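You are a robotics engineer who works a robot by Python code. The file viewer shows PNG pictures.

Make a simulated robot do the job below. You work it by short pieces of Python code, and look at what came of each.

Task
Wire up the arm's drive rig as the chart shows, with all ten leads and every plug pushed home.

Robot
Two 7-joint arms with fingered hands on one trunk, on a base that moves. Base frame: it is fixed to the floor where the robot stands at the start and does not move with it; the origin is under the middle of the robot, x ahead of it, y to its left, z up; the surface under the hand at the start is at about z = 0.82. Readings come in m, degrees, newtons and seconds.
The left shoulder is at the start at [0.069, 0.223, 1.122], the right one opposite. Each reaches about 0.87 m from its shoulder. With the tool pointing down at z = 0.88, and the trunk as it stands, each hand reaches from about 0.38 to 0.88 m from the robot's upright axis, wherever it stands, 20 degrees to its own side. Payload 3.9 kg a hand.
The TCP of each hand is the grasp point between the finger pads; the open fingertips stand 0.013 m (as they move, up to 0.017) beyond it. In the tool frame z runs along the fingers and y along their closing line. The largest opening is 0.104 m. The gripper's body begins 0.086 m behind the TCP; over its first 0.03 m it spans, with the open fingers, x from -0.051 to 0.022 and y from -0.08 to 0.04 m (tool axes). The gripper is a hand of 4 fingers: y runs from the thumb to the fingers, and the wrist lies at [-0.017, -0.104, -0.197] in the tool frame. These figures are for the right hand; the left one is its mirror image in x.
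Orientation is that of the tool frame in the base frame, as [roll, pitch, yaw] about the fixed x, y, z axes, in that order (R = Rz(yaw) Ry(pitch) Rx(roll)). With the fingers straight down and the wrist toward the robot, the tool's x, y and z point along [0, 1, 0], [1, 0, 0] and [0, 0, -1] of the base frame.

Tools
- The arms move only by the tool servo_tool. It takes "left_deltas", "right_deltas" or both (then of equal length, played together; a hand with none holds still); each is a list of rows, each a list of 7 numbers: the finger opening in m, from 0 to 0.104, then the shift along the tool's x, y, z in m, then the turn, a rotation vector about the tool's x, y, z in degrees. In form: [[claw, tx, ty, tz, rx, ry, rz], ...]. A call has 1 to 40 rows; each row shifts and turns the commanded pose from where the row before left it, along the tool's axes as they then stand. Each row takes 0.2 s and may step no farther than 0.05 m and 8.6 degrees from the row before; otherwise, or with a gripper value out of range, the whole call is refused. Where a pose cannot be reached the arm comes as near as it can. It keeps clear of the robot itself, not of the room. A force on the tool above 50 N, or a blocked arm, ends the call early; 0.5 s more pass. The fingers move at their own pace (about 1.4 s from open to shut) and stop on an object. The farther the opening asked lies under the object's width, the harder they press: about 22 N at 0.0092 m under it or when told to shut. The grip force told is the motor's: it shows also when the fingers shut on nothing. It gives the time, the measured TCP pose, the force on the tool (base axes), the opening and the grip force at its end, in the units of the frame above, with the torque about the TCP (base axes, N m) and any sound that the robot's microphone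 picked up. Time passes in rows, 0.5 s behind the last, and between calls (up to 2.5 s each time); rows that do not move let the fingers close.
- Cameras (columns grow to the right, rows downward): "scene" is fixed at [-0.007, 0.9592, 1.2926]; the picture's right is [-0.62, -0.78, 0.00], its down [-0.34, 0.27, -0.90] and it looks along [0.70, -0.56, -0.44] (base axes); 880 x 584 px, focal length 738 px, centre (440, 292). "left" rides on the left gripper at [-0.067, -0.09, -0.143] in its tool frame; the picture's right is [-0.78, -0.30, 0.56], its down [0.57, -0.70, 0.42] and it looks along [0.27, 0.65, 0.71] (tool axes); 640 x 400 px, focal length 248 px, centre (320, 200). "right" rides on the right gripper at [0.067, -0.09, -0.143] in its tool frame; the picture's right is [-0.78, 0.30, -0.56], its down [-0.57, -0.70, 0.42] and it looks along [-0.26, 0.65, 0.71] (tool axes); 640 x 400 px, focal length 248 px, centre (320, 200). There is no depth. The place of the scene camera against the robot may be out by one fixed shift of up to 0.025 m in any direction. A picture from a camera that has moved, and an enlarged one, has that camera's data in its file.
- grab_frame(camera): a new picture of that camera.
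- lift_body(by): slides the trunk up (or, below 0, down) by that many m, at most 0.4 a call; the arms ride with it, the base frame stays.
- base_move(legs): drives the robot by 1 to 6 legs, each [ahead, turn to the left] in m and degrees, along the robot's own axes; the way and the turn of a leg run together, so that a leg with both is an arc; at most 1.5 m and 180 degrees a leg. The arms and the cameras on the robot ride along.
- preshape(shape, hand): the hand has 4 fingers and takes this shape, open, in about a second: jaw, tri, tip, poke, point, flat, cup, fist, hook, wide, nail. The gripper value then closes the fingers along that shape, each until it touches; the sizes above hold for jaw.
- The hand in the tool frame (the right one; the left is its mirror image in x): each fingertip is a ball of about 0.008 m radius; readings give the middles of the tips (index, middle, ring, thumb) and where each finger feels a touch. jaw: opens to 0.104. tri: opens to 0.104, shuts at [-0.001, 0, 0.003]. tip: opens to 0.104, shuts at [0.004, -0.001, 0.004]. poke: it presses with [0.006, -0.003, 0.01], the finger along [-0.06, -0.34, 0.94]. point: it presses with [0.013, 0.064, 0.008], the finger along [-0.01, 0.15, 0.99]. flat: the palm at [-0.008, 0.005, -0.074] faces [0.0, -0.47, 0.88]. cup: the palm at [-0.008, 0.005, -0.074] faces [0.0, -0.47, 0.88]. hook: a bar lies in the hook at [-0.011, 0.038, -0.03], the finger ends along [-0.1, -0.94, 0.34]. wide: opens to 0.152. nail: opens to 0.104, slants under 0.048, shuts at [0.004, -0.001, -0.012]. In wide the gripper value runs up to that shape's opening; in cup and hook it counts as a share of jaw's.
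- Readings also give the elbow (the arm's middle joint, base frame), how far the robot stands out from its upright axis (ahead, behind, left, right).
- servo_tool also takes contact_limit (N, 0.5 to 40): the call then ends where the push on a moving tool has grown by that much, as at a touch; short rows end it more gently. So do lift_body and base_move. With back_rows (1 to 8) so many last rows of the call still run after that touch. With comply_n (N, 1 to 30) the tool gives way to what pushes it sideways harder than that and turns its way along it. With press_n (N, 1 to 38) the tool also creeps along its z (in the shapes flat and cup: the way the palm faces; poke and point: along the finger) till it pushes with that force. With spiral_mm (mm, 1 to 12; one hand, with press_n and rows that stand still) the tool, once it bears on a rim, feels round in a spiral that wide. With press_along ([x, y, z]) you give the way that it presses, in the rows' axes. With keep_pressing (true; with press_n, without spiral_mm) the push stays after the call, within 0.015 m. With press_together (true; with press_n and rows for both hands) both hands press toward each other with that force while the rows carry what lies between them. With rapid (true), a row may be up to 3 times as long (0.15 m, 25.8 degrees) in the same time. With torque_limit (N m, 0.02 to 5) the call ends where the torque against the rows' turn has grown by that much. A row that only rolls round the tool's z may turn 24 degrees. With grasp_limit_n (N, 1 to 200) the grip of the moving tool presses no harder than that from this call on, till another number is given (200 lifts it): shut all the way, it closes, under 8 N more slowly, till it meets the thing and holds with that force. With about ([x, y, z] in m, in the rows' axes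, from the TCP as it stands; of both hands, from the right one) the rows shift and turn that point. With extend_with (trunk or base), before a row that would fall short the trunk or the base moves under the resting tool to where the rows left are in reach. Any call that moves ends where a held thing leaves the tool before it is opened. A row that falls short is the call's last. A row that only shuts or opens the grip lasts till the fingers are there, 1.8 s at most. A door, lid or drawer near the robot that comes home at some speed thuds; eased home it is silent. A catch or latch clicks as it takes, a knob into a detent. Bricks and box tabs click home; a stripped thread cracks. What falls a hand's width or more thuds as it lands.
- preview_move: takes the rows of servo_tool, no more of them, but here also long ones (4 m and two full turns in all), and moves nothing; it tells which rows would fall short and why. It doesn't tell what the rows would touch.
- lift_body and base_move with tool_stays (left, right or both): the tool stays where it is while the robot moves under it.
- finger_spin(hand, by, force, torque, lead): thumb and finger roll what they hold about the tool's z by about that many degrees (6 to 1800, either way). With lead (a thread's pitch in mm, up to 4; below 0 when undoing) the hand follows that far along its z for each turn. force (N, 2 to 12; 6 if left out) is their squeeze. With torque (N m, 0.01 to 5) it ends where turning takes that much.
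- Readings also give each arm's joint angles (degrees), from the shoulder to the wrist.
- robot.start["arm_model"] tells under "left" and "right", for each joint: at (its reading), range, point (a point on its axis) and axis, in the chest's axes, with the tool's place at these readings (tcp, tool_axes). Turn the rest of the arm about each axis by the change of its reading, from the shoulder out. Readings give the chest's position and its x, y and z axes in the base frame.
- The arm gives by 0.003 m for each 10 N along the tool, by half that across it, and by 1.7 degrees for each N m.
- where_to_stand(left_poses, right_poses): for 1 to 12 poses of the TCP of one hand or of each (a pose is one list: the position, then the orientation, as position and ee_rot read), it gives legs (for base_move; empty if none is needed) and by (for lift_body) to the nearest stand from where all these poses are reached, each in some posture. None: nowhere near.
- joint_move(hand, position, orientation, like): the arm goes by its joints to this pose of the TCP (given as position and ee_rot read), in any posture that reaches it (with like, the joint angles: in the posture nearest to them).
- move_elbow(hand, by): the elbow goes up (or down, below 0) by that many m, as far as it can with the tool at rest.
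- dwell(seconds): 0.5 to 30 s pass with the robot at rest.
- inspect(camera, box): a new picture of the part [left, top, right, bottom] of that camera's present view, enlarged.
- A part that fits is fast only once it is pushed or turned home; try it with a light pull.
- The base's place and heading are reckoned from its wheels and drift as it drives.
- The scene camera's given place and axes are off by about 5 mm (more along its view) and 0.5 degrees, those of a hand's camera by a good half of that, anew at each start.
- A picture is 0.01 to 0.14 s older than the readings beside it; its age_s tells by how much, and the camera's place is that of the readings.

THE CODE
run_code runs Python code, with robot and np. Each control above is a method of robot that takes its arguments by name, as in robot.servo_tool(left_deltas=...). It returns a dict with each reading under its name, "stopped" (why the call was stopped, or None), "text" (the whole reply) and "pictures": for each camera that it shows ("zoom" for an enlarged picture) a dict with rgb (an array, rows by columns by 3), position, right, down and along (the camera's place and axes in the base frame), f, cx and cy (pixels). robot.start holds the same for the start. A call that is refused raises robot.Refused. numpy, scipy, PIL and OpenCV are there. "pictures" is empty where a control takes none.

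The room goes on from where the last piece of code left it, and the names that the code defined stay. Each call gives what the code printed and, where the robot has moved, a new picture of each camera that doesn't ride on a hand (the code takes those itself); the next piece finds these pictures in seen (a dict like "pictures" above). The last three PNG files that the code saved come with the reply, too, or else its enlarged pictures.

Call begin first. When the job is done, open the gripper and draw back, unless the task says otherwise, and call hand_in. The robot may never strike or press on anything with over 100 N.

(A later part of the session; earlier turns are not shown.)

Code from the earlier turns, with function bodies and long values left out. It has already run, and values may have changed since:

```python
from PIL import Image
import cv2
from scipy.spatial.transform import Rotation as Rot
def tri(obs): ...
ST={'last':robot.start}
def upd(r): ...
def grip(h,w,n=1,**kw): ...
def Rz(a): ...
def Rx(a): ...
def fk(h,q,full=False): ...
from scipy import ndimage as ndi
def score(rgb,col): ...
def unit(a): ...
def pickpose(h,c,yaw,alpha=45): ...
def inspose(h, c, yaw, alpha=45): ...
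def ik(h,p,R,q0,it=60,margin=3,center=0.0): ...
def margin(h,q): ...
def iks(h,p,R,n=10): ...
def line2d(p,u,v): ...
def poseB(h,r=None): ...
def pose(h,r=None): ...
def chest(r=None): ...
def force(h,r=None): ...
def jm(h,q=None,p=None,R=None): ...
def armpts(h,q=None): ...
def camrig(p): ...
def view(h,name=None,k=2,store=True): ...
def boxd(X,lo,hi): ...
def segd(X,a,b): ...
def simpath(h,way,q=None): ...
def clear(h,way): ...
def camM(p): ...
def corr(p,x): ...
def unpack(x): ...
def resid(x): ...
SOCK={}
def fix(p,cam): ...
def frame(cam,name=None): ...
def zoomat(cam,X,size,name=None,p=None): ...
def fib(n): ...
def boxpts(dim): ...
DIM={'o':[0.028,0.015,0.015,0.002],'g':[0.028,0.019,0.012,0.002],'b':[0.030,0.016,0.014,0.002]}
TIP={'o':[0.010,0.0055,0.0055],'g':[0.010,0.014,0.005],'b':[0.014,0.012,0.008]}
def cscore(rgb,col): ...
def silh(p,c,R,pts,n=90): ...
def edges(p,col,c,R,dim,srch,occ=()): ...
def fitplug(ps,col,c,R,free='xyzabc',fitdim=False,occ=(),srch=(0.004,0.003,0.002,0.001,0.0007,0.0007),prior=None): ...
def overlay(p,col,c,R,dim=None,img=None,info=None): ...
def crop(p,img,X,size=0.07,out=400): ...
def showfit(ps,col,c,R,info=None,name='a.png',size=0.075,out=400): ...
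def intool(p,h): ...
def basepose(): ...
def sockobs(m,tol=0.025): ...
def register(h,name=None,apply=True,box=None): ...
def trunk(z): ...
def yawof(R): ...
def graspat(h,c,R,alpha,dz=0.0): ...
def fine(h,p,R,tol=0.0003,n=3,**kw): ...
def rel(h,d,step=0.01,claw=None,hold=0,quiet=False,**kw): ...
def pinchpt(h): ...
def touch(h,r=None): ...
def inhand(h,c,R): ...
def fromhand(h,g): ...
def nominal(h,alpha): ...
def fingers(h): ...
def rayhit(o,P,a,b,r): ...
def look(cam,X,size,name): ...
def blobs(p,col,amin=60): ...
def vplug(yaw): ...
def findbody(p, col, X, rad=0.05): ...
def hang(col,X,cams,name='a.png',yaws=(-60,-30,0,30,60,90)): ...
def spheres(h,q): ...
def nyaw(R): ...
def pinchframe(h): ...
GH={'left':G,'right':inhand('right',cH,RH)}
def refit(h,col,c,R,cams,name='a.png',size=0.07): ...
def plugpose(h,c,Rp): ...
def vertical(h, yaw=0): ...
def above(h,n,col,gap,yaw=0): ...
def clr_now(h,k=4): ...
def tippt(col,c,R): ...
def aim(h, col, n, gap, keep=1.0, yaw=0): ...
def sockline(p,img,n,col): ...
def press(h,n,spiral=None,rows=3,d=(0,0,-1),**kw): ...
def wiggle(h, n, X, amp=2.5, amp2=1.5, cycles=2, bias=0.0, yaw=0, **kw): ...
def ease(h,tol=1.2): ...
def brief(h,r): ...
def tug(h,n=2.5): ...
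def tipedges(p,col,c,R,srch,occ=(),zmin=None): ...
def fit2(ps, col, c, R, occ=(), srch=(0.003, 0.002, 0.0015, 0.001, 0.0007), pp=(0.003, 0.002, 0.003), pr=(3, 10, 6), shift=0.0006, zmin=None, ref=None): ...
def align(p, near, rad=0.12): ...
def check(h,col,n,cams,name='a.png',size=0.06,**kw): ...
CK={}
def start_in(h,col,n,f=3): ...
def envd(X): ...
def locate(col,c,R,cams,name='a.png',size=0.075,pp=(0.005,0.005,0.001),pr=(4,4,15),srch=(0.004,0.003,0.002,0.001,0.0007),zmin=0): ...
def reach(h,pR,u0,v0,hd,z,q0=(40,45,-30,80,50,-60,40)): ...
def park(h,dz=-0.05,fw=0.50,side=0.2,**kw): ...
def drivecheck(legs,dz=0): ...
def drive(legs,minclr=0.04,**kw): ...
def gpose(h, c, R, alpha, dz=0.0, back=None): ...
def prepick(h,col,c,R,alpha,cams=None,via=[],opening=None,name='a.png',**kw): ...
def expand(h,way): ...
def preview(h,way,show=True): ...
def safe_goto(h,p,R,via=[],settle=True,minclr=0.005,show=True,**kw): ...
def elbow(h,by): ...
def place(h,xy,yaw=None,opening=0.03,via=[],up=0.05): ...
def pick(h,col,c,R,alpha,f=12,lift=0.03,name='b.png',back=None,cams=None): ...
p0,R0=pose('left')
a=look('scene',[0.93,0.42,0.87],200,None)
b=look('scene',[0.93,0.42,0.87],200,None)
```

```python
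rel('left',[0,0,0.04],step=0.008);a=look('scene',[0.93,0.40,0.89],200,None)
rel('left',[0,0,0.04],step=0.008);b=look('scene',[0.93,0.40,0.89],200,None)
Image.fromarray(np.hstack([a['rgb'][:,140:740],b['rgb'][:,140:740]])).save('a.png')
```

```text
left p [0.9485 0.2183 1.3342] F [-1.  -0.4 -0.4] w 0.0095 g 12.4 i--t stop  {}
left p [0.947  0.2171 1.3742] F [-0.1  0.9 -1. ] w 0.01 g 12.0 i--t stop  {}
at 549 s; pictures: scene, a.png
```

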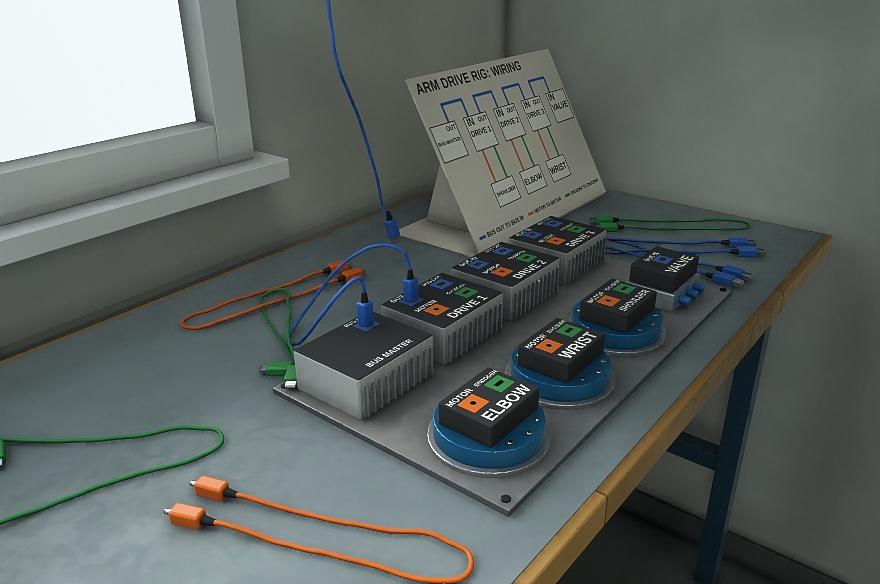

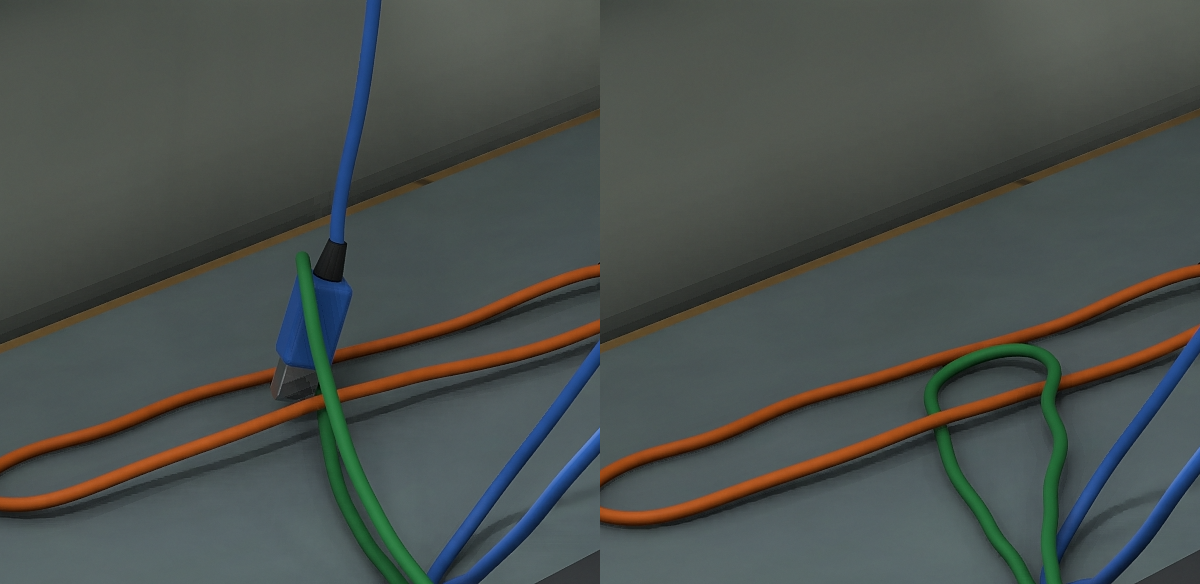

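```python
def holdat(h,X,Rnew=None,cur=None,**kw):
    # move the holding hand so that the plug now hanging at cur will hang at X
    p0,R0=pose(h);return safe_goto(h,p0+np.array(X)-cur,R0 if Rnew is None else Rnew,**kw)
def hang(col,X,cams,name='a.png',yaws=(0,45,90,135),sizes=None):
    X=np.array(X,float);ps=[zoomat(k,X,200) for k in cams]
    U=[findbody(p,col,X,0.08) for p in ps]
    if any(u is None for u in U):
        print('not found',U);Image.fromarray(np.hstack([cv2.resize(p['rgb'],(600,380)) for p in ps])).save(name);return None
    c,e=tri([(p,*u) for p,u in zip(ps,U)]);print('tri',c,np.round(e,4))
    ps=[zoomat(k,c,147 if k=='scene' else 110) for k in cams]
    occ=fingers('left')+fingers('right');out=[]
    for y in yaws:
        c1,R1,info=fit2(ps,col,c,vplug(y),occ,(0.003,0.002,0.0015,0.001,0.0007),(0.005,0.005,0.005),(40,4,4),0.001,0)
        out.append((info['n']*2-info['of'],c1,R1,info))
    print([(round(nyaw(o[2]))%180,o[3]['n'],o[3]['of']) for o in out])
    _,c1,R1,info=max(out,key=lambda o:o[0])
    Image.fromarray(np.hstack([crop(p,overlay(p,col,c1,R1,info=info),c1,0.075,350) for p in info['ps']])).save(name);print('hang',c1,R1[:,0].round(2),'nyaw',round(nyaw(R1))%180)
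    return c1,R1
rel('left',[0,0,0.05],step=0.015,quiet=True)
drive([[-0.07,0]])
p0,R0=pose('left')
safe_goto('left',[0.66,0.22,1.53],R0,via=[(np.array([0.84,0.20,1.51]),R0)],step=0.015)
X=np.array([0.635,0.29,1.05])
safe_goto('right',*inspose('right',X-Rz(50)@[0.09,0,0]+[0,0,0.05],50,56),claw=0.045,via=[inspose('right',[0.56,0.08,1.2],50,40)])
upd(robot.dwell(seconds=3));register('right')
res=hang('b',X,['scene','right'])
```

```text
base [ 0.0939  0.2115 -4.0475] None clr (np.float64(0.151), 'right elbow', 'wallR') []
left err 8.8 0.5 q [  97   57  -48  108   77 -103  120] F [ 0.2  0.3 -0.2] w 0.0083 clr 0.164 thumb other palm now 0.449 mcp
right err 0.9 0.1 q [ 38  52 -65  98 -38  37  29] F [ 0.1  0.1 -0.4] w 0.0447 clr 0.086 elbow wallR now 0.181 elbow
register right 6 shift mm [ 2.2 -0.6 -1.5] yaw -0.11 max res 0.35
tri [0.6108 0.2807 1.0354] [0.0077 0.0077]
[(154, 95, 98), (60, 44, 56), (123, 44, 54), (146, 38, 45)]
hang [0.6133 0.2761 1.0346] [-0.09  0.   -1.  ] nyaw 154
at 568 s; pictures: scene, a.png
```

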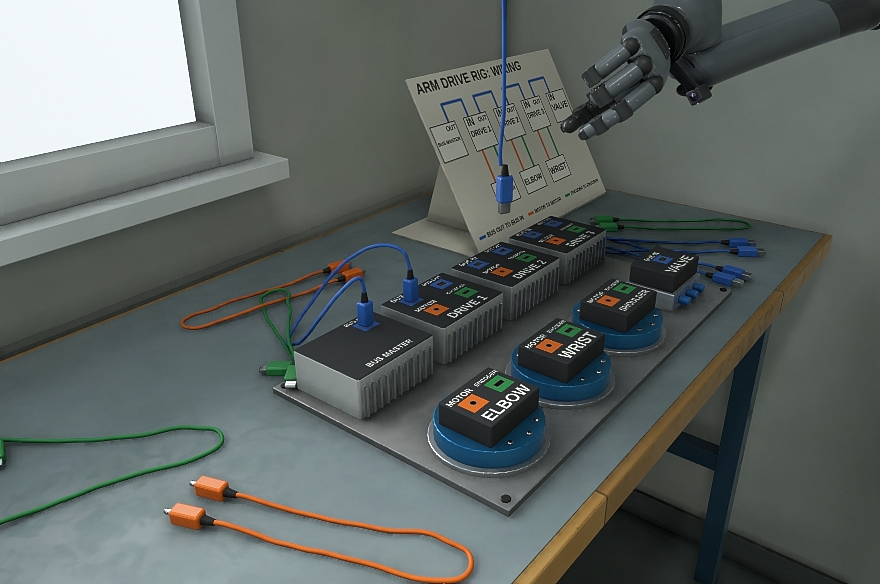

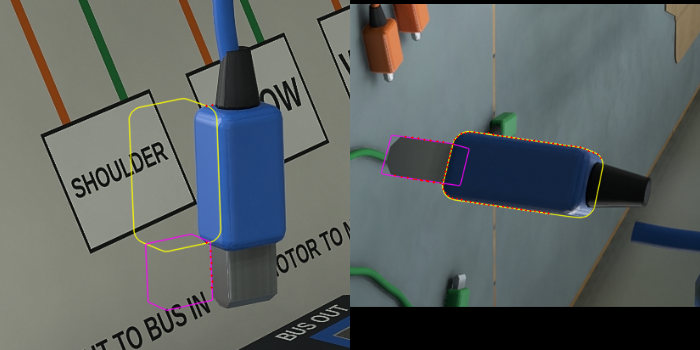

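```python
def glide(h,d,k=None):
    # shift in a whole number of swing periods, so that the hanging plug is left still
    d=np.array(d,float);p0,R0=pose(h);r=preview(h,[(p0+d,R0)],False)
    if not r['text'].startswith('every row'): print('NOT REACHED',r['text'][:300]);return None
    b=clear(h,[(p0+d,R0)])[0]
    if b[0]<0.01: print('TOO CLOSE',b);return None
    k=k or int(np.ceil(np.linalg.norm(d)/0.09))
    return rel(h,d,step=np.linalg.norm(d)/(7*k)*1.0001,quiet=True)
safe_goto('right',*inspose('right',[0.60,0.08,1.11],0,56))
glide('left',[0.09,-0.11,0.02])
X=np.array([0.70,0.165,1.055])
safe_goto('right',*inspose('right',X-Rz(-20)@[0.06,0,0]+[0,0,0.045],-20,56))
upd(robot.dwell(seconds=6))
res=hang('b',X,['scene','right'])
```

```text
right err 2.1 0.2 q [ 15  68 -54 122 -38 -14  36] F [-0.1 -0.1 -0. ] w 0.0447 clr 0.094 elbow wallR now 0.125 elbow
right err 3.3 0.2 q [ 31  37 -69 111 -30 -54  27] F [-0.4  0.   0.1] w 0.0447 clr 0.115 elbow wallR now 0.215 cam
tri [0.7374 0.1515 1.0533] [0.0001 0.0001]
[(0, 113, 185), (55, 113, 158), (103, 119, 175), (154, 184, 203)]
hang [0.7384 0.1502 1.0538] [ 0.01 -0.01 -1.  ] nyaw 154
at 585 s; pictures: scene, a.png
```

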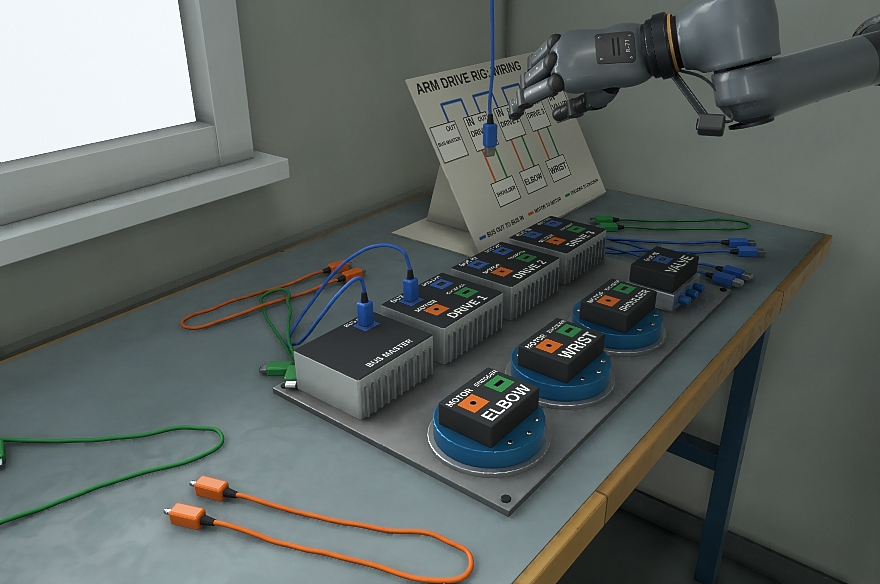

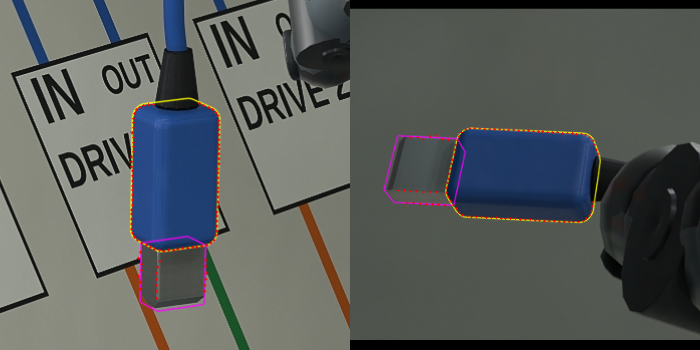

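```python
def take(h,col,c,R,yw,cams,alpha=54,f=8,name='a.png',back=0.004):
    d=Rz(yw)@[1,0,0]
    if R[:,2]@d>0 and abs(R[:,2]@d)>abs(R[:,1]@d): R=R@Rx(180)
    p,Rt=inspose(h,c+[0,0,back],yw,alpha)
    if not safe_goto(h,p,Rt,via=[(p-d*0.035,Rt)],step=0.01,claw=0.036): return None
    upd(robot.dwell(seconds=1.0));ims=[]
    for k in range(2):
        c,R,info=locate(col,c,R,cams,None,pp=(0.003,0.003,0.003),pr=(8,5,5));ims.append(info['img'])
        p,Rt=inspose(h,c+[0,0,back],yw,alpha);e=p-pose(h)[0];print('off',(Rz(-yw)@e*1000).round(1),'nyaw',round(nyaw(R)))
        if np.linalg.norm(e)<0.0013 or k==1: break
        e-=d*max(0,e@d-0.0015)
        rel(h,e,step=0.003,hold=2,quiet=True)
    r=grip(h,0.0,3,grasp_limit_n=f);print(r[h+'_fingertips'][0],r[h+'_fingertips'][3])
    GH[h]=inhand(h,c,R);c,R,ps=check(h,col,None,cams,None,zmin=0,pp=(0.003,0.003,0.003),pr=(10,8,8))
    a=ims[-1];b=cv2.resize(CK['img'],(a.shape[1],a.shape[0]));Image.fromarray(np.hstack([a,b])).save(name);return c,R
res=take('right','b',*res,-24,['right','scene'])
```

```text
right err 4.1 0.1 q [ 36  34 -66  92 -28 -42  32] F [ 0.2  0.5 -0.1] w 0.0352 clr 0.159 fore motors now 0.173 cam
plug [0.7404 0.1492 1.0528] yaw -158.2 pitch/roll [-89.6   0.3] 185 / 199 sd [0.6 0.1 0.1 0.3 0.5 1.1]
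off [3.6 3.4 0.1] nyaw 153
plug [0.7415 0.1485 1.0516] yaw -54.5 pitch/roll [-89.6   0.2] 185 / 203 sd [0.5 0.1 0.1 0.3 0.5 1.1]
off [ 3.8 -1.5 -1.6] nyaw 153
right p [0.7384 0.1512 1.0622] F [ 0.1 -0.   0.1] w 0.0098 g 7.8 i--t stop  {}
[0.0078, 0.0107, 0.0037] [-0.0012, -0.014, 0.0034]
tip [0.7414 0.1473 1.0527] axis [-0.022 -0.128 -0.991] nyaw 157.2 121 / 127 sd [0.6 0.2 0.2 0.5 0.8 1.2] shift [0.2 0.1] align []
at 595 s; pictures: scene, a.png
```

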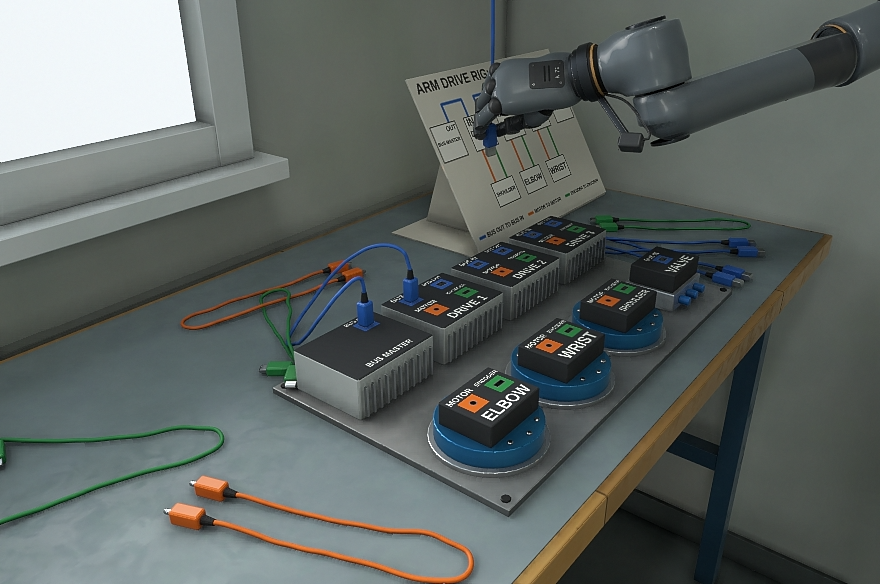

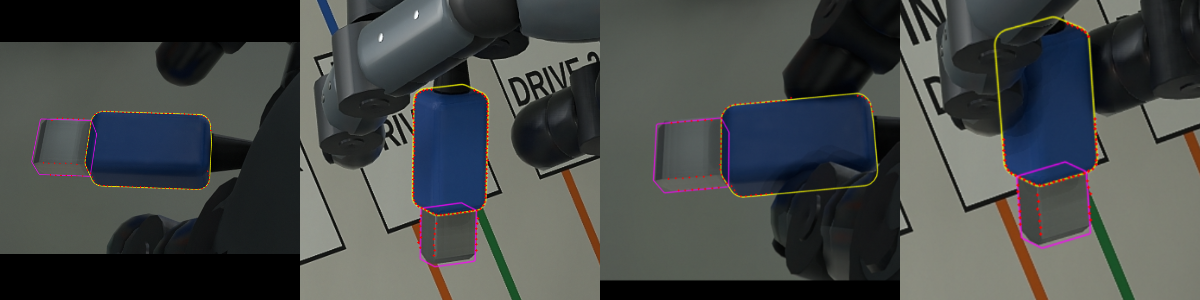

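```python
ok=safe_goto('left',*inspose('left',[0.68,0.42,1.33],-60,58),step=0.02,via=[(np.array([0.72,0.30,1.47]),pose('left')[1])])
ok=ok and safe_goto('right',*inspose('right',[0.68,0.14,1.40],10,56),step=0.02)
ok=ok and safe_goto('left',*inspose('left',[0.68,0.36,1.10],-85,58),step=0.02)
ok=ok and safe_goto('right',*inspose('right',[0.66,0.30,1.49],10,56),step=0.02)
ok=ok and safe_goto('left',*inspose('left',[0.68,0.31,1.07],-85,58),step=0.02)
c,R,ps=check('left','b',None,['left','scene'],'a.png',zmin=0,pr=(8,10,15))
look('right',pose('right')[0],260,'b.png');
```

```text
left err 1.1 0.3 q [  40   70  -14   84  147  -89 -123] F [ 0.7 -0.  -0.6] w 0.0088 clr 0.313 mcp other wrist now 0.333 wrist
right err 2.9 0.3 q [ 87  82 -75 129  60 -18  -9] F [-0.3  0.2 -0.1] w 0.0098 clr 0.11 elbow wallR now 0.14 elbow
left err 1.2 0.2 q [  50   39  -28   46  124 -114 -156] F [ 0.1  0.1 -0.1] w 0.0088 clr 0.185 thumb plugs now 0.184 thumb
right err 2.5 0.3 q [101  55 -70 117  54 -38   6] F [ 0.5  0.2 -0.5] w 0.0098 clr 0.123 elbow wallR now 0.244 elbow
left err 1.2 0.2 q [  51   34  -32   44  123 -108 -157] F [-0.  -0.3  0.4] w 0.0088 clr 0.157 thumb plugs now 0.158 thumb
tip [0.6821 0.308  1.066 ] axis [-0.027  0.403 -0.915] nyaw 4.4 84 / 89 sd [0.2 0.6 0.3 0.8 0.5 0.7] shift [-0.3  0.4] align []
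at 621 s; pictures: scene, a.png, b.png
```

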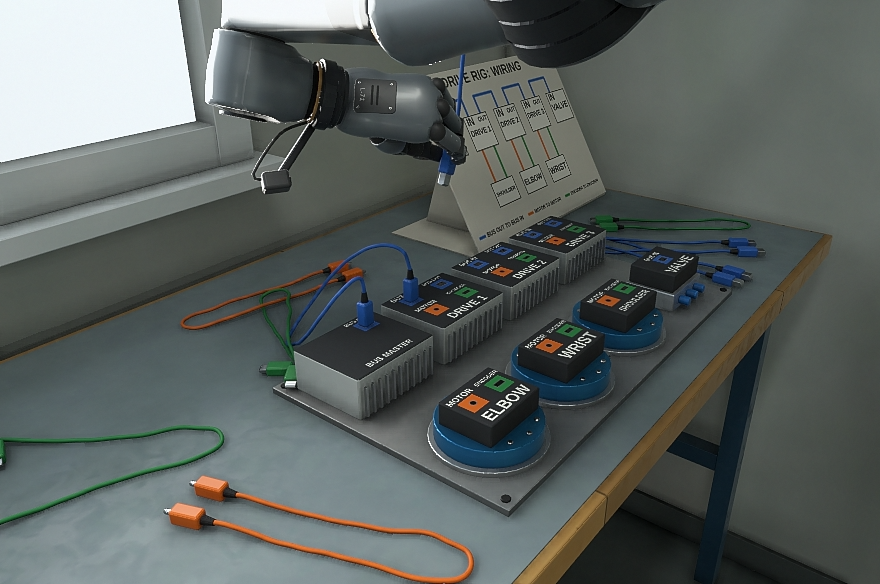

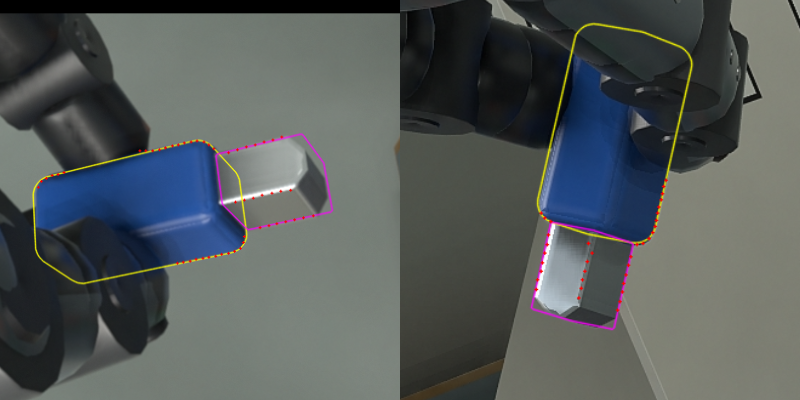

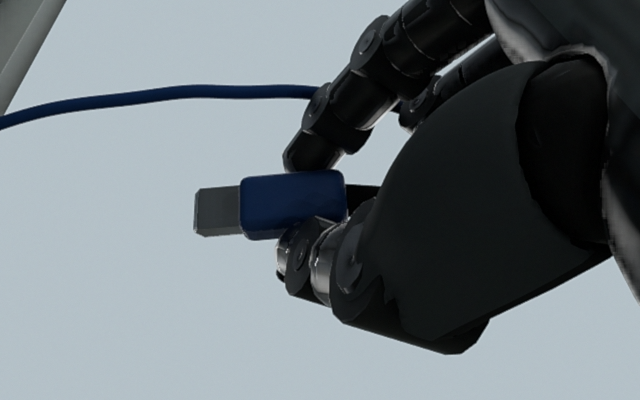

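```python
grip('left',0.045,2)
rel('left',[0,0.07,0.0],step=0.015,quiet=True)
X=np.array([0.69,0.33,1.055])
safe_goto('left',*inspose('left',X-Rz(-10)@[0.075,0,0]+[0,0,0.045],-10,56),via=[inspose('left',[0.63,0.40,1.09],-45,56)])
upd(robot.dwell(seconds=3));register('left',apply=False)
res=hang('b',X,['scene','left'])
```

```text
left p [0.68   0.3109 1.0762] F [0.  0.1 0. ] w 0.0445 g 0.0  stop  {}
left err 1.7 0.2 q [  31   90  -58  134  141   13 -122] F [ 0.1 -0.3  0.4] w 0.0445 clr 0.17 thumb plugs now 0.214 cam
register left 13 shift mm [-0.8  0.5  0.3] yaw 0.1 max res 0.37
tri [0.6506 0.3531 1.0673] [0.0003 0.0003]
[(28, 144, 191), (38, 112, 163), (138, 112, 142), (138, 112, 142)]
hang [0.6515 0.3513 1.0678] [-0.08  0.12 -0.99] nyaw 28
at 631 s; pictures: scene, a.png
```

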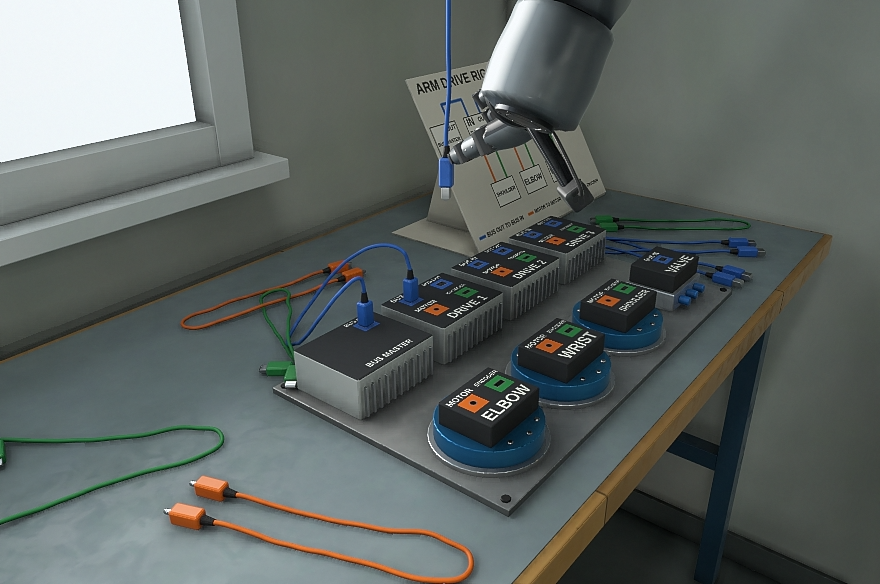

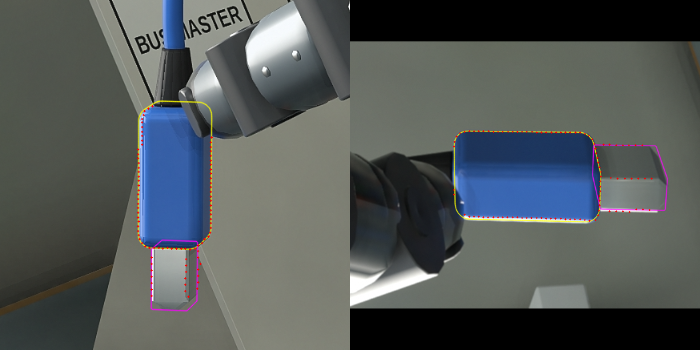

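```python
glide('right',[0.08,0.0,0.0])
X=np.array([0.731,0.352,1.067])
safe_goto('left',*inspose('left',X-Rz(20)@[0.07,0,0]+[0,0,0.04],20,56))
upd(robot.dwell(seconds=4))
res=hang('b',X,['scene','left'],'b.png',yaws=(0,25,50,115))
if res and abs((nyaw(res[1])+90)%180-90-22)<20:
    res=take('left','b',*res,min(24,(nyaw(res[1])+90)%180-90),['left','scene'],alpha=55)
```

```text
NOT REACHED: left hand would fall short: row 5 (row 5: joint 5 at its end (1 is at the shoulder); short by 0.009 m and 5.0 degrees; another posture of the arm reaches the last pose; with extend_with the robot looks for a place from which the rows are in reach)
tri [0.7301 0.3551 1.0697] [0.0001 0.0001]
[(33, 144, 201), (33, 144, 201), (50, 127, 182), (136, 148, 190)]
hang [0.7325 0.3527 1.069 ] [-0.09  0.14 -0.99] nyaw 136
at 638 s; pictures: scene, b.png
```

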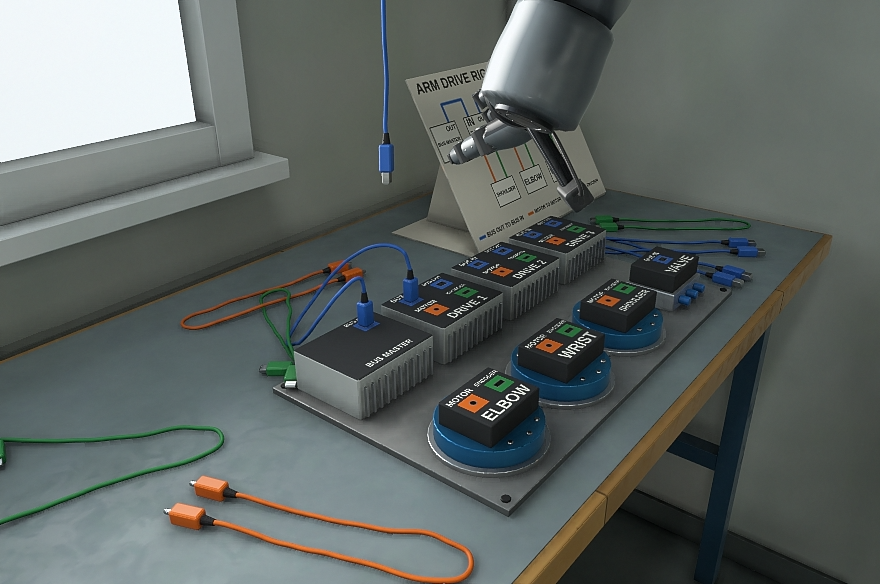

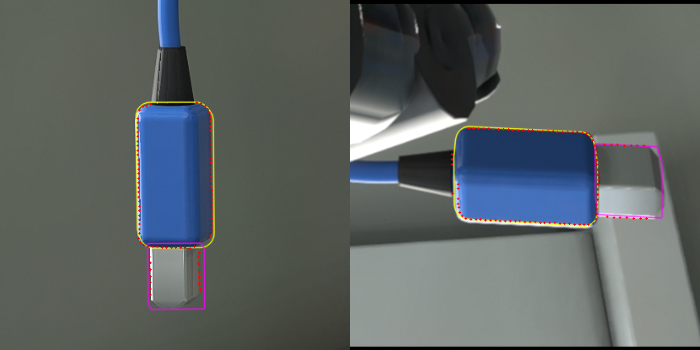

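```python
def jcheck(h,q1):
    q0=np.array(ST['last'][h+'_joint angles']);o='left' if h=='right' else 'right';osp=spheres(o,ST['last'][o+'_joint angles']);best=(9,);c,C=chest();P=[]
    for t in np.linspace(0,1,13):
        q=q0+(np.array(q1)-q0)*t;P.append(C@fk(h,q)[0]+c)
        for n,X,r in spheres(h,q)+[('tcp',P[-1],0.02)]:
            e=envd(X);k=min(e,key=e.get)
            if e[k]-r<best[0]: best=(round(float(e[k]-r),3),n,k)
            for n2,X2,r2 in osp:
                d=np.linalg.norm(X-X2)-r-r2
                if d<best[0]: best=(round(float(d),3),n,'other '+n2)
    P=np.array(P);return best,np.linalg.norm(P-P[0],axis=1).max().round(3)
def flipq(h):
    q=np.array(ST['last'][h+'_joint angles']);q[4]-=180*np.sign(q[4]);q[5]*=-1;q[6]-=180*np.sign(q[6]);return q
def hang(col,X,cams,name='a.png',yaws=(0,45,90,135)):
    X=np.array(X,float);ps=[zoomat(k,X,200) for k in cams]
    U=[findbody(p,col,X,0.08) for p in ps]
    if any(u is None for u in U):
        print('not found',U);Image.fromarray(np.hstack([cv2.resize(p['rgb'],(600,380)) for p in ps])).save(name);return None
    c,e=tri([(p,*u) for p,u in zip(ps,U)]);print('tri',c,np.round(e,4))
    ps=[zoomat(k,c,147 if k=='scene' else 110) for k in cams]
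    occ=fingers('left')+fingers('right');out=[]
    for y in yaws:
        c1,R1,info=fit2(ps,col,c,vplug(y),occ,(0.003,0.002,0.002,0.0015,0.001,0.0007),(0.005,0.005,0.005),(60,20,20),0.001,0)
        out.append((info['n']*2-info['of'],c1,R1,info))
    print([(round(nyaw(o[2]))%180,o[3]['n'],o[3]['of']) for o in out])
    _,c1,R1,info=max(out,key=lambda o:o[0])
    Image.fromarray(np.hstack([crop(p,overlay(p,col,c1,R1,info=info),c1,0.075,350) for p in info['ps']])).save(name);print('hang',c1,R1[:,0].round(2),'nyaw',round(nyaw(R1))%180)
    return c1,R1
res=hang('b',X,['scene','left'],'b.png',yaws=(10,25,40,115))
q=flipq('left');b=jcheck('left',q);print(q,b)
if b[0][0]>0.05 and b[1]<0.11:
    jm('left',q,*pose('left'))
    safe_goto('left',*inspose('left',X-Rz(20)@[0.07,0,0]+[0,0,0.04],20,56))
```

```text
tri [0.7301 0.3551 1.0697] [0.0001 0.0001]
[(33, 139, 203), (33, 139, 203), (33, 138, 203), (130, 123, 180)]
hang [0.7312 0.3541 1.0696] [-0.12  0.17 -0.98] nyaw 33
[ 30.6  89.7 -58.  133.5 -39.4 -12.6  57.8] ((0.195, 'rmcp', 'other cam'), np.float64(0.123))
at 638 s; pictures: b.png
```

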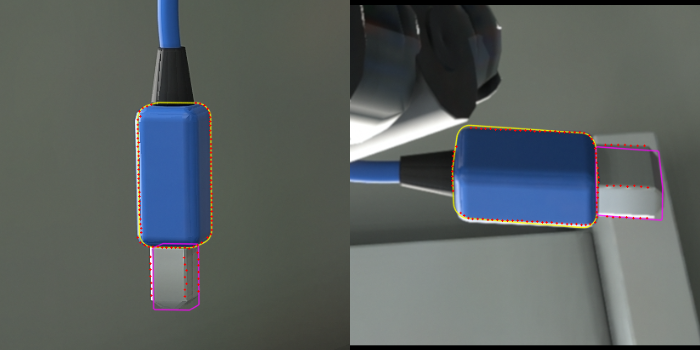

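```python
safe_goto('left',*inspose('left',[0.60,0.47,1.15],-15,56))
q=flipq('left');b=jcheck('left',q);print(q,b)
if b[0][0]>0.05 and b[1]<0.2:
    jm('left',q,*pose('left'))
    ok=safe_goto('left',*inspose('left',X-Rz(28)@[0.07,0,0]+[0,0,0.04],28,56))
    if ok:
        res=hang('b',X,['scene','left'],'b.png',yaws=(15,30,45))
```

```text
left err 3.4 0.4 q [  2 115 -46 131  57  33 -39] F [-0.3 -0.4 -0. ] w 0.0445 clr 0.226 cam motors now 0.279 thumb
[   1.9  114.8  -45.5  131.  -122.9  -32.7  140.9] ((0.185, 'tcp', 'motors'), np.float64(0.123))
left p [0.5976 0.4701 1.1579] F [-0.5 -0.7 -0.5] w 0.0445 g 0.1  stop  {}
[-32.5, 118.0, 0.3, 111.8, -136.5, -36.8, 170.0]
NOT REACHED: left hand would fall short: row 5, 6, 7, 8 (row 5: joint 1, 2 at its end (1 is at the shoulder); short by 0.004 m and 1.0 degrees; another posture of the arm reaches the last pose; with extend_with the robot looks for a place from which the rows are in reach)
at 644 s; pictures: scene
```

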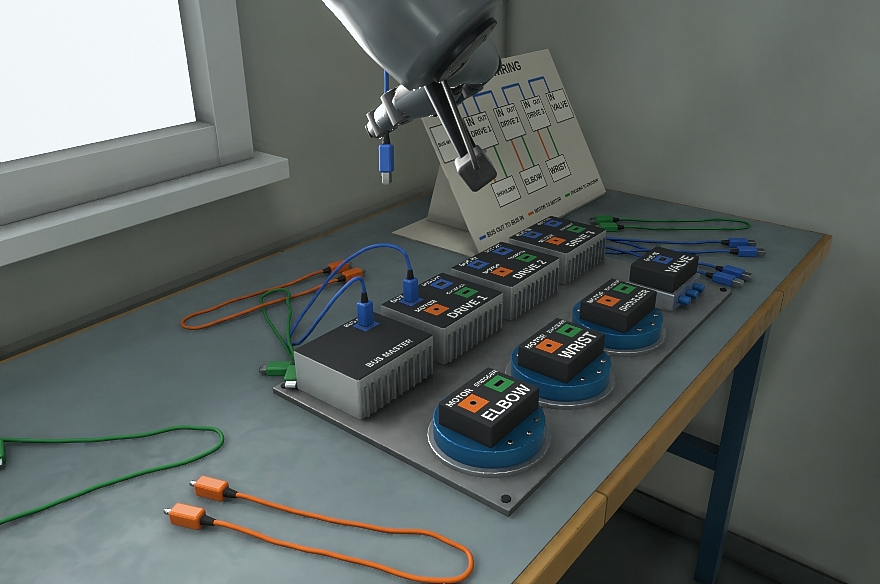

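```python
def bestq(h,p,R,seeds=None):
    c,C=chest();out=[]
    seeds=seeds or [(20,50,-30,100,a,b,g) for a,b,g in ((60,-40,-40),(-60,30,60),(0,-50,0),(100,-60,-90),(40,-60,80),(-40,-40,40),(-100,60,100),(-40,80,30))]
    for s in seeds:
        q,e=ik(h,C.T@(p-c),C.T@R,s,80,center=0.1)
        if e<1e-3 and all(np.abs(q-o).max()>25 for o in out): out.append(q)
    return sorted(out,key=lambda q:-margin(h,q))
def sweep(h,q1,X):
    q0=np.array(ST['last'][h+'_joint angles']);c,C=chest();best=9
    for t in np.linspace(0,1,15):
        q=q0+(np.array(q1)-q0)*t
        for n,Y,r in spheres(h,q)+[('tcp',C@fk(h,q)[0]+c,0.025)]: best=min(best,segd(Y,X,X+[0,0,0.45])-r)
    return round(float(best),3)
p,R=inspose('left',[0.62,0.42,1.12],5,56)
for q in bestq('left',p,R): print(q.round(),round(margin('left',q)),armpts('left',q)[3],jcheck('left',q),sweep('left',q,X))
p2,R2=inspose('left',X,28,56)
for q in bestq('left',p2,R2): print('target',q.round(),round(margin('left',q)),armpts('left',q)[3])
```

```text
[-17.  72. -16. 119. -66.  -2.  68.] 25 [0.1676 0.704  1.2968] ((0.211, 'tcp', 'plugs'), np.float64(0.064)) 0.105
[-18.  70. -18. 122. -43.  -4.  42.] 22 [0.1611 0.7003 1.2872] ((0.211, 'tcp', 'plugs'), np.float64(0.064)) 0.105
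[-20.  65. -18. 128. -10.  -9.   4.] 16 [0.1475 0.6902 1.2666] ((0.21, 'tcp', 'plugs'), np.float64(0.064)) 0.105
[-21.  58. -15. 132.  15. -15. -25.] 12 [0.1326 0.6735 1.2399] ((0.21, 'tcp', 'plugs'), np.float64(0.074)) 0.105
target [  2.  20. -27. 103. -27. -34.  -8.] 41 [0.2226 0.5123 1.118 ]
target [ 31.  57. -66. 104. -32. -47.  47.] 40 [0.3345 0.6357 1.2551]
target [  -2.  -10.    8.  104. -160.   32.   93.] 4 [0.1911 0.3833 1.1066]
at 644 s; pictures: none, as the robot has not moved
```

```python
jm('left',[-18,70,-18,122,-43,-4,42],p,R)
ok=safe_goto('left',*inspose('left',X-Rz(28)@[0.06,0,0]+[0,0,0.04],28,56))
if ok:
    res=hang('b',X,['scene','left'],'b.png',yaws=(15,30,45))
    res=take('left','b',*res,30,['left','scene'],alpha=56)
```

```text
left p [0.62   0.4197 1.1238] F [ 0.5  0.4 -0.2] w 0.0445 g 0.0  stop  {}
[-17.7, 70.3, -18.5, 122.1, -43.2, -4.5, 42.3]
left err 1.6 0.4 q [ 16  50 -52 118 -30 -53  28] F [ 0.2 -0.1 -0.2] w 0.0445 clr 0.205 fore motors now 0.219 cam
tri [0.731 0.354 1.069] [0.0004 0.0004]
[(31, 140, 172), (31, 141, 172), (52, 117, 146)]
hang [0.7305 0.3548 1.0701] [-0.06  0.13 -0.99] nyaw 31
left err 1.2 0.3 q [ 19  49 -51 105 -31 -46  32] F [0.3 0.2 0. ] w 0.0361 clr 0.169 fore motors now 0.172 thumb
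plug [0.7309 0.3551 1.07  ] yaw 115.0 pitch/roll [-81.4  -8.6] 105 / 133 sd [0.7 0.1 0.1 0.3 0.5 1. ]
off [1.4 0.5 0.1] nyaw -152
plug [0.7336 0.3553 1.0699] yaw 119.6 pitch/roll [-79.8  -9.6] 94 / 119 sd [0.6 0.1 0.1 0.4 0.5 1.4]
off [2.1 0.1 0. ] nyaw -170
left p [0.7315 0.354  1.0789] F [0.2 0.  0. ] w 0.0143 g 7.4 i--t stop  {}
[-0.0076, 0.0121, 0.0032] [0.0009, -0.0153, 0.0028]
tip [0.7349 0.3554 1.0709] axis [ 0.079  0.126 -0.989] nyaw -175.4 79 / 102 sd [0.8 0.2 0.2 0.5 0.8 1.5] shift [0.  0.5] align []
at 656 s; pictures: scene, b.png, a.png
```

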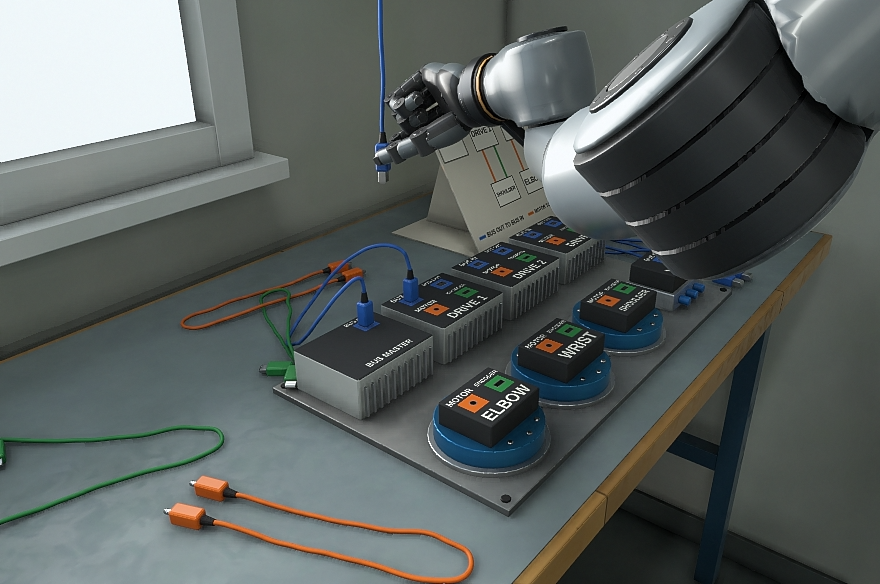

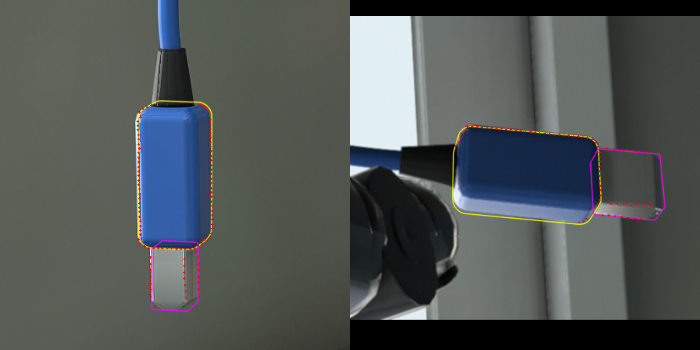

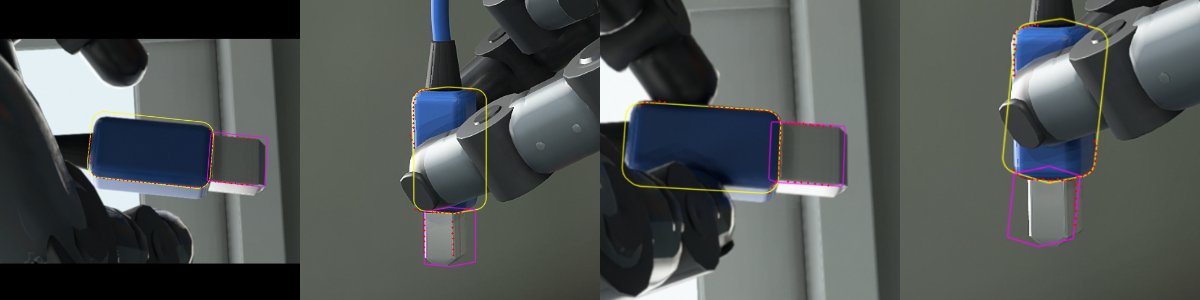

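```python
def edges(p,col,c,R,dim,srch,occ=()):
    if 'sc'+col not in p: p['sc'+col]=cscore(p['rgb'],col)
    if 'gr' not in p: p['gr']=cv2.GaussianBlur(p['rgb'],(0,0),1.0).astype(np.float32)
    sc=p['sc'+col];P,N,X,B=silh(p,c,R,boxpts(dim));o=np.array(p['position'])
    ppm=p['f']/((c-o)@p['along']);L=dim[0];ax=R[:,0]
    ok=np.ones(len(P),bool);caps=list(occ)
    if (o-c)@ax<-L/2: caps+=[(c-ax*(L/2+0.001),c-ax*(L/2+0.013),0.0046),(c-ax*(L/2+0.013),c-ax*(L/2+0.03),0.003)]
    if (o-c)@ax>L/2:
        w=TIP[col][1]/2-TIP[col][2]/2
        for s_ in (-w,0,w): caps.append((c+ax*(L/2+0.001)+R[:,1]*s_,c+ax*(L/2+TIP[col][0])+R[:,1]*s_,TIP[col][2]*0.65))
    for a,b,r in caps: ok&=~rayhit(o,X,a,b,r)
    rad=max(srch*ppm,4);ext=max(0.0007*ppm,3);s=np.arange(-rad-ext,rad+ext+0.01,0.5);ins=np.abs(s)<=rad;k=int(ext*2)
    Q=P[:,None]+N[:,None]*s[None,:,None]-0.5
    H,W=sc.shape;ok&=(Q[...,0].min(1)>0)&(Q[...,1].min(1)>0)&(Q[...,0].max(1)<W-1)&(Q[...,1].max(1)<H-1)
    mc=lambda a:ndi.map_coordinates(a,[Q[...,1],Q[...,0]],order=1,mode='nearest')
    V=mc(sc);C=np.stack([mc(p['gr'][...,j]) for j in range(3)],-1);br=C.mean(2);g3=np.linalg.norm(np.gradient(C,axis=1),axis=2)
    glare=(br>135)&(score(C,col)>6)
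    mk=np.zeros(sc.shape,np.uint8);cv2.fillConvexPoly(mk,P.astype(np.int32),1)
    if mk.sum()<20: return None
    thr=max(0.42*np.percentile(sc[mk>0],70),0.14);E=np.zeros(len(P))
    for i in np.where(ok)[0]:
        cr=np.where((V[i,:-1]>=thr)&(V[i,1:]<thr)&ins[:-1])[0];cr=[j for j in cr if not glare[i,min(j+k,len(s)-1)]]
        if cr:
            j=cr[int(np.argmin(np.abs(s[cr])))];g=V[i,:-1]-V[i,1:];a_=max(0,j-5);b_=min(len(g),j+6);w=np.clip(g[a_:b_],0,None)**2
            E[i]=((s[a_:b_]+0.25)*w).sum()/w.sum()
        elif srch<=0.002 and glare[i].any():
            j=np.argmax(g3[i]*ins*np.exp(-0.5*(s/rad)**2));E[i]=s[j];ok[i]=g3[i,j]>1.5 and abs(s[j])<rad-0.6
        else: ok[i]=False
    return dict(p=p,E=(P+N*E[:,None])[ok],N=N[ok],B=B[ok],ppm=ppm)
def nomhand(h,alpha=56,back=0.004,front=0.002):
    p,R=inspose(h,[0,0,0],0,alpha);return R.T@(np.array([front,0,-back])-p),R.T@vplug(180)
GH['left']=nomhand('left')
ok=safe_goto('right',*inspose('right',[0.76,0.20,1.38],10,56),step=0.02)
ok=ok and safe_goto('left',*plugpose('left',[0.73,0.30,1.03],vertical('left')),step=0.02)
ok=ok and safe_goto('right',*inspose('right',[0.82,0.15,1.27],15,56),step=0.02)
ok=ok and safe_goto('left',*above('left','D1_out','b',0.02),step=0.012,via=[plugpose('left',[0.735,0.253,1.0],vertical('left'))],minclr=-0.005)
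c,R,ps=check('left','b','D1_out',['left','scene']);clr_now('left')
```

```text
right err 2.2 0.3 q [ 86  61 -76 109  54 -19 -10] F [ 0.4 -0.  -0.4] w 0.0098 clr 0.169 elbow wallR now 0.198 elbow
left err 1.5 0.2 q [ 17  48 -47  93 -43  -4  35] F [-0.3  0.3  0.1] w 0.0147 clr 0.129 fore motors now 0.13 thumb
right err 4.0 0.4 q [  97   56 -108   93   68   12  -21] F [ 0.1  0.1 -0.1] w 0.0098 clr 0.169 elbow wallR now 0.228 elbow
left err 1.6 0.2 q [ 10  17 -31  69 -51   8  14] F [-0.1 -0.1 -0.1] w 0.0154 clr 0.03 fore motors now 0.04 cam
tip [-0.1  1.9 21.1] axis [-0.017  0.131 -0.991] nyaw 177.6 115 / 122 sd [0.8 0.4 0.2 0.7 0.8 1.1] shift [-0.1  0.1] align [array([0.7, 1.2]), array([ 0. , -0.1])]
[(np.float64(0.04), 'cam', 'motors'), (np.float64(0.042), 'cam', 'motors'), (np.float64(0.045), 'fore', 'motors'), (np.float64(0.045), 'thumb', 'plugs')]
at 666 s; pictures: scene, a.png
```

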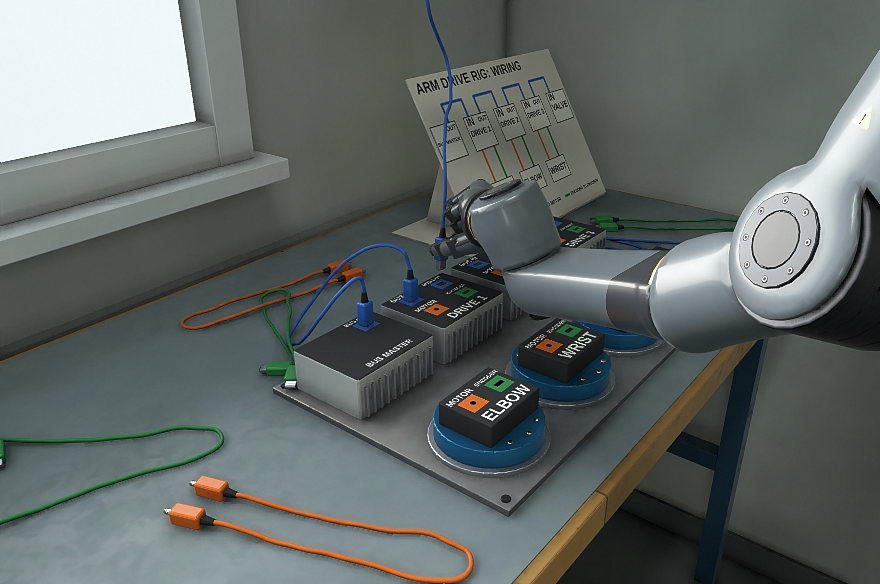

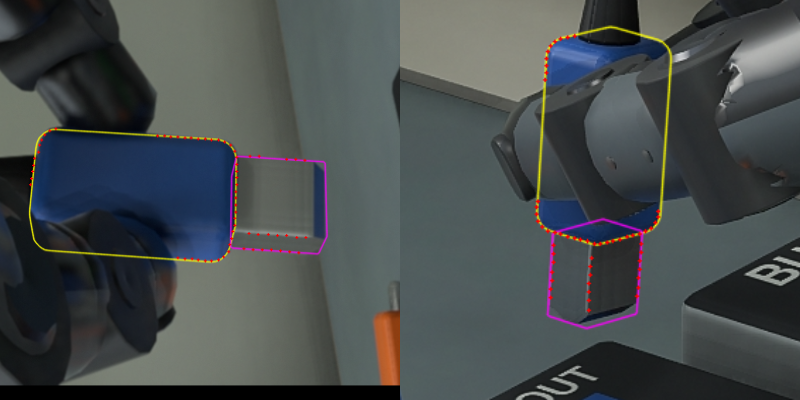

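```python
def aim(h,col,n,gap,alpha=54,yaw=0):
    # tip over socket n, plug level sideways, the hand pitched to alpha whatever the plug's own pitch
    Rv=vertical(h,yaw);d=Rz(yaw)@[1,0,0];z=(Rv@GH[h][1].T@pinchframe(h)[1])[:,2]
    cur=np.degrees(np.arctan2(z@d,-z[2]));pit=np.clip(alpha-cur,-12,4) if cur>alpha else 0.0
    Rp=Rot.from_rotvec(np.cross([0,0,-1.],d)*pit,degrees=True).as_matrix()@Rv
    return plugpose(h,SOCK[n]+[0,0,gap]-Rp[:,0]*(DIM[col][0]/2+TIP[col][0]),Rp)
def seat(h,col,n,yaw=0,forces=((8,12),(12,16),(15,20))):
    c,R=fromhand(h,GH[h]);s=1 if h=='right' else -1;lean=float(np.degrees(np.arcsin(-s*R[:,0]@(Rz(yaw)@[0,1,0]))))
    for k,(f,g) in enumerate(forces):
        r=wiggle(h,f,SOCK[n]+[0,0,-0.003],bias=float(np.clip(lean,-3,3)) if k==0 else 0,yaw=yaw,grasp_limit_n=g)
        clr_now(h,2)
        if 'heard' in r or r['stopped']: break
    return r
elbow('left',0.13)
print(fine('left',*aim('left','b','D1_out',0.003),tol=0.0008,n=2))
c,R,ps=check('left','b','D1_out',['left','scene']);clr_now('left',3)
if np.abs((tippt('b',c,R)-SOCK['D1_out'])[:2]).max()<0.003:
    start_in('left','b','D1_out');c,R,ps=check('left','b','D1_out',['left','scene'],'b.png')
```

```text
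elbow [0.2649 0.5016 1.1251] [ 11  20 -35  71 -38   5   4] None
(array([0.6, 0.3, 0.2]), 0.36)
tip [ 1.  -2.   1.5] axis [-0.073 -0.017 -0.997] nyaw 179.3 105 / 114 sd [0.8 0.4 0.2 0.8 0.8 1. ] shift [-0.1 -0.6] align [None, array([-0.1, -0.1])]
[(np.float64(0.021), 'cam', 'motors'), (np.float64(0.023), 'cam', 'motors'), (np.float64(0.031), 'fore', 'motors')]
left p [0.7319 0.2552 0.9133] F [-0.  -0.8  2.5] w 0.0142 g 7.8 i--t stop  {}
moved mm [-4.4  0.6 -6.3] planned [-3.3  1.5  0. ]
tip [ 0.1  0.7 -4.3] axis [ 0.011 -0.017 -1.   ] nyaw -179.8 86 / 98 sd [0.9 0.4 0.2 0.8 0.8 1.3] shift [ 0.6 -0.7] align [None, array([-0.1, -0.1])]
at 672 s; pictures: scene, a.png, b.png
```

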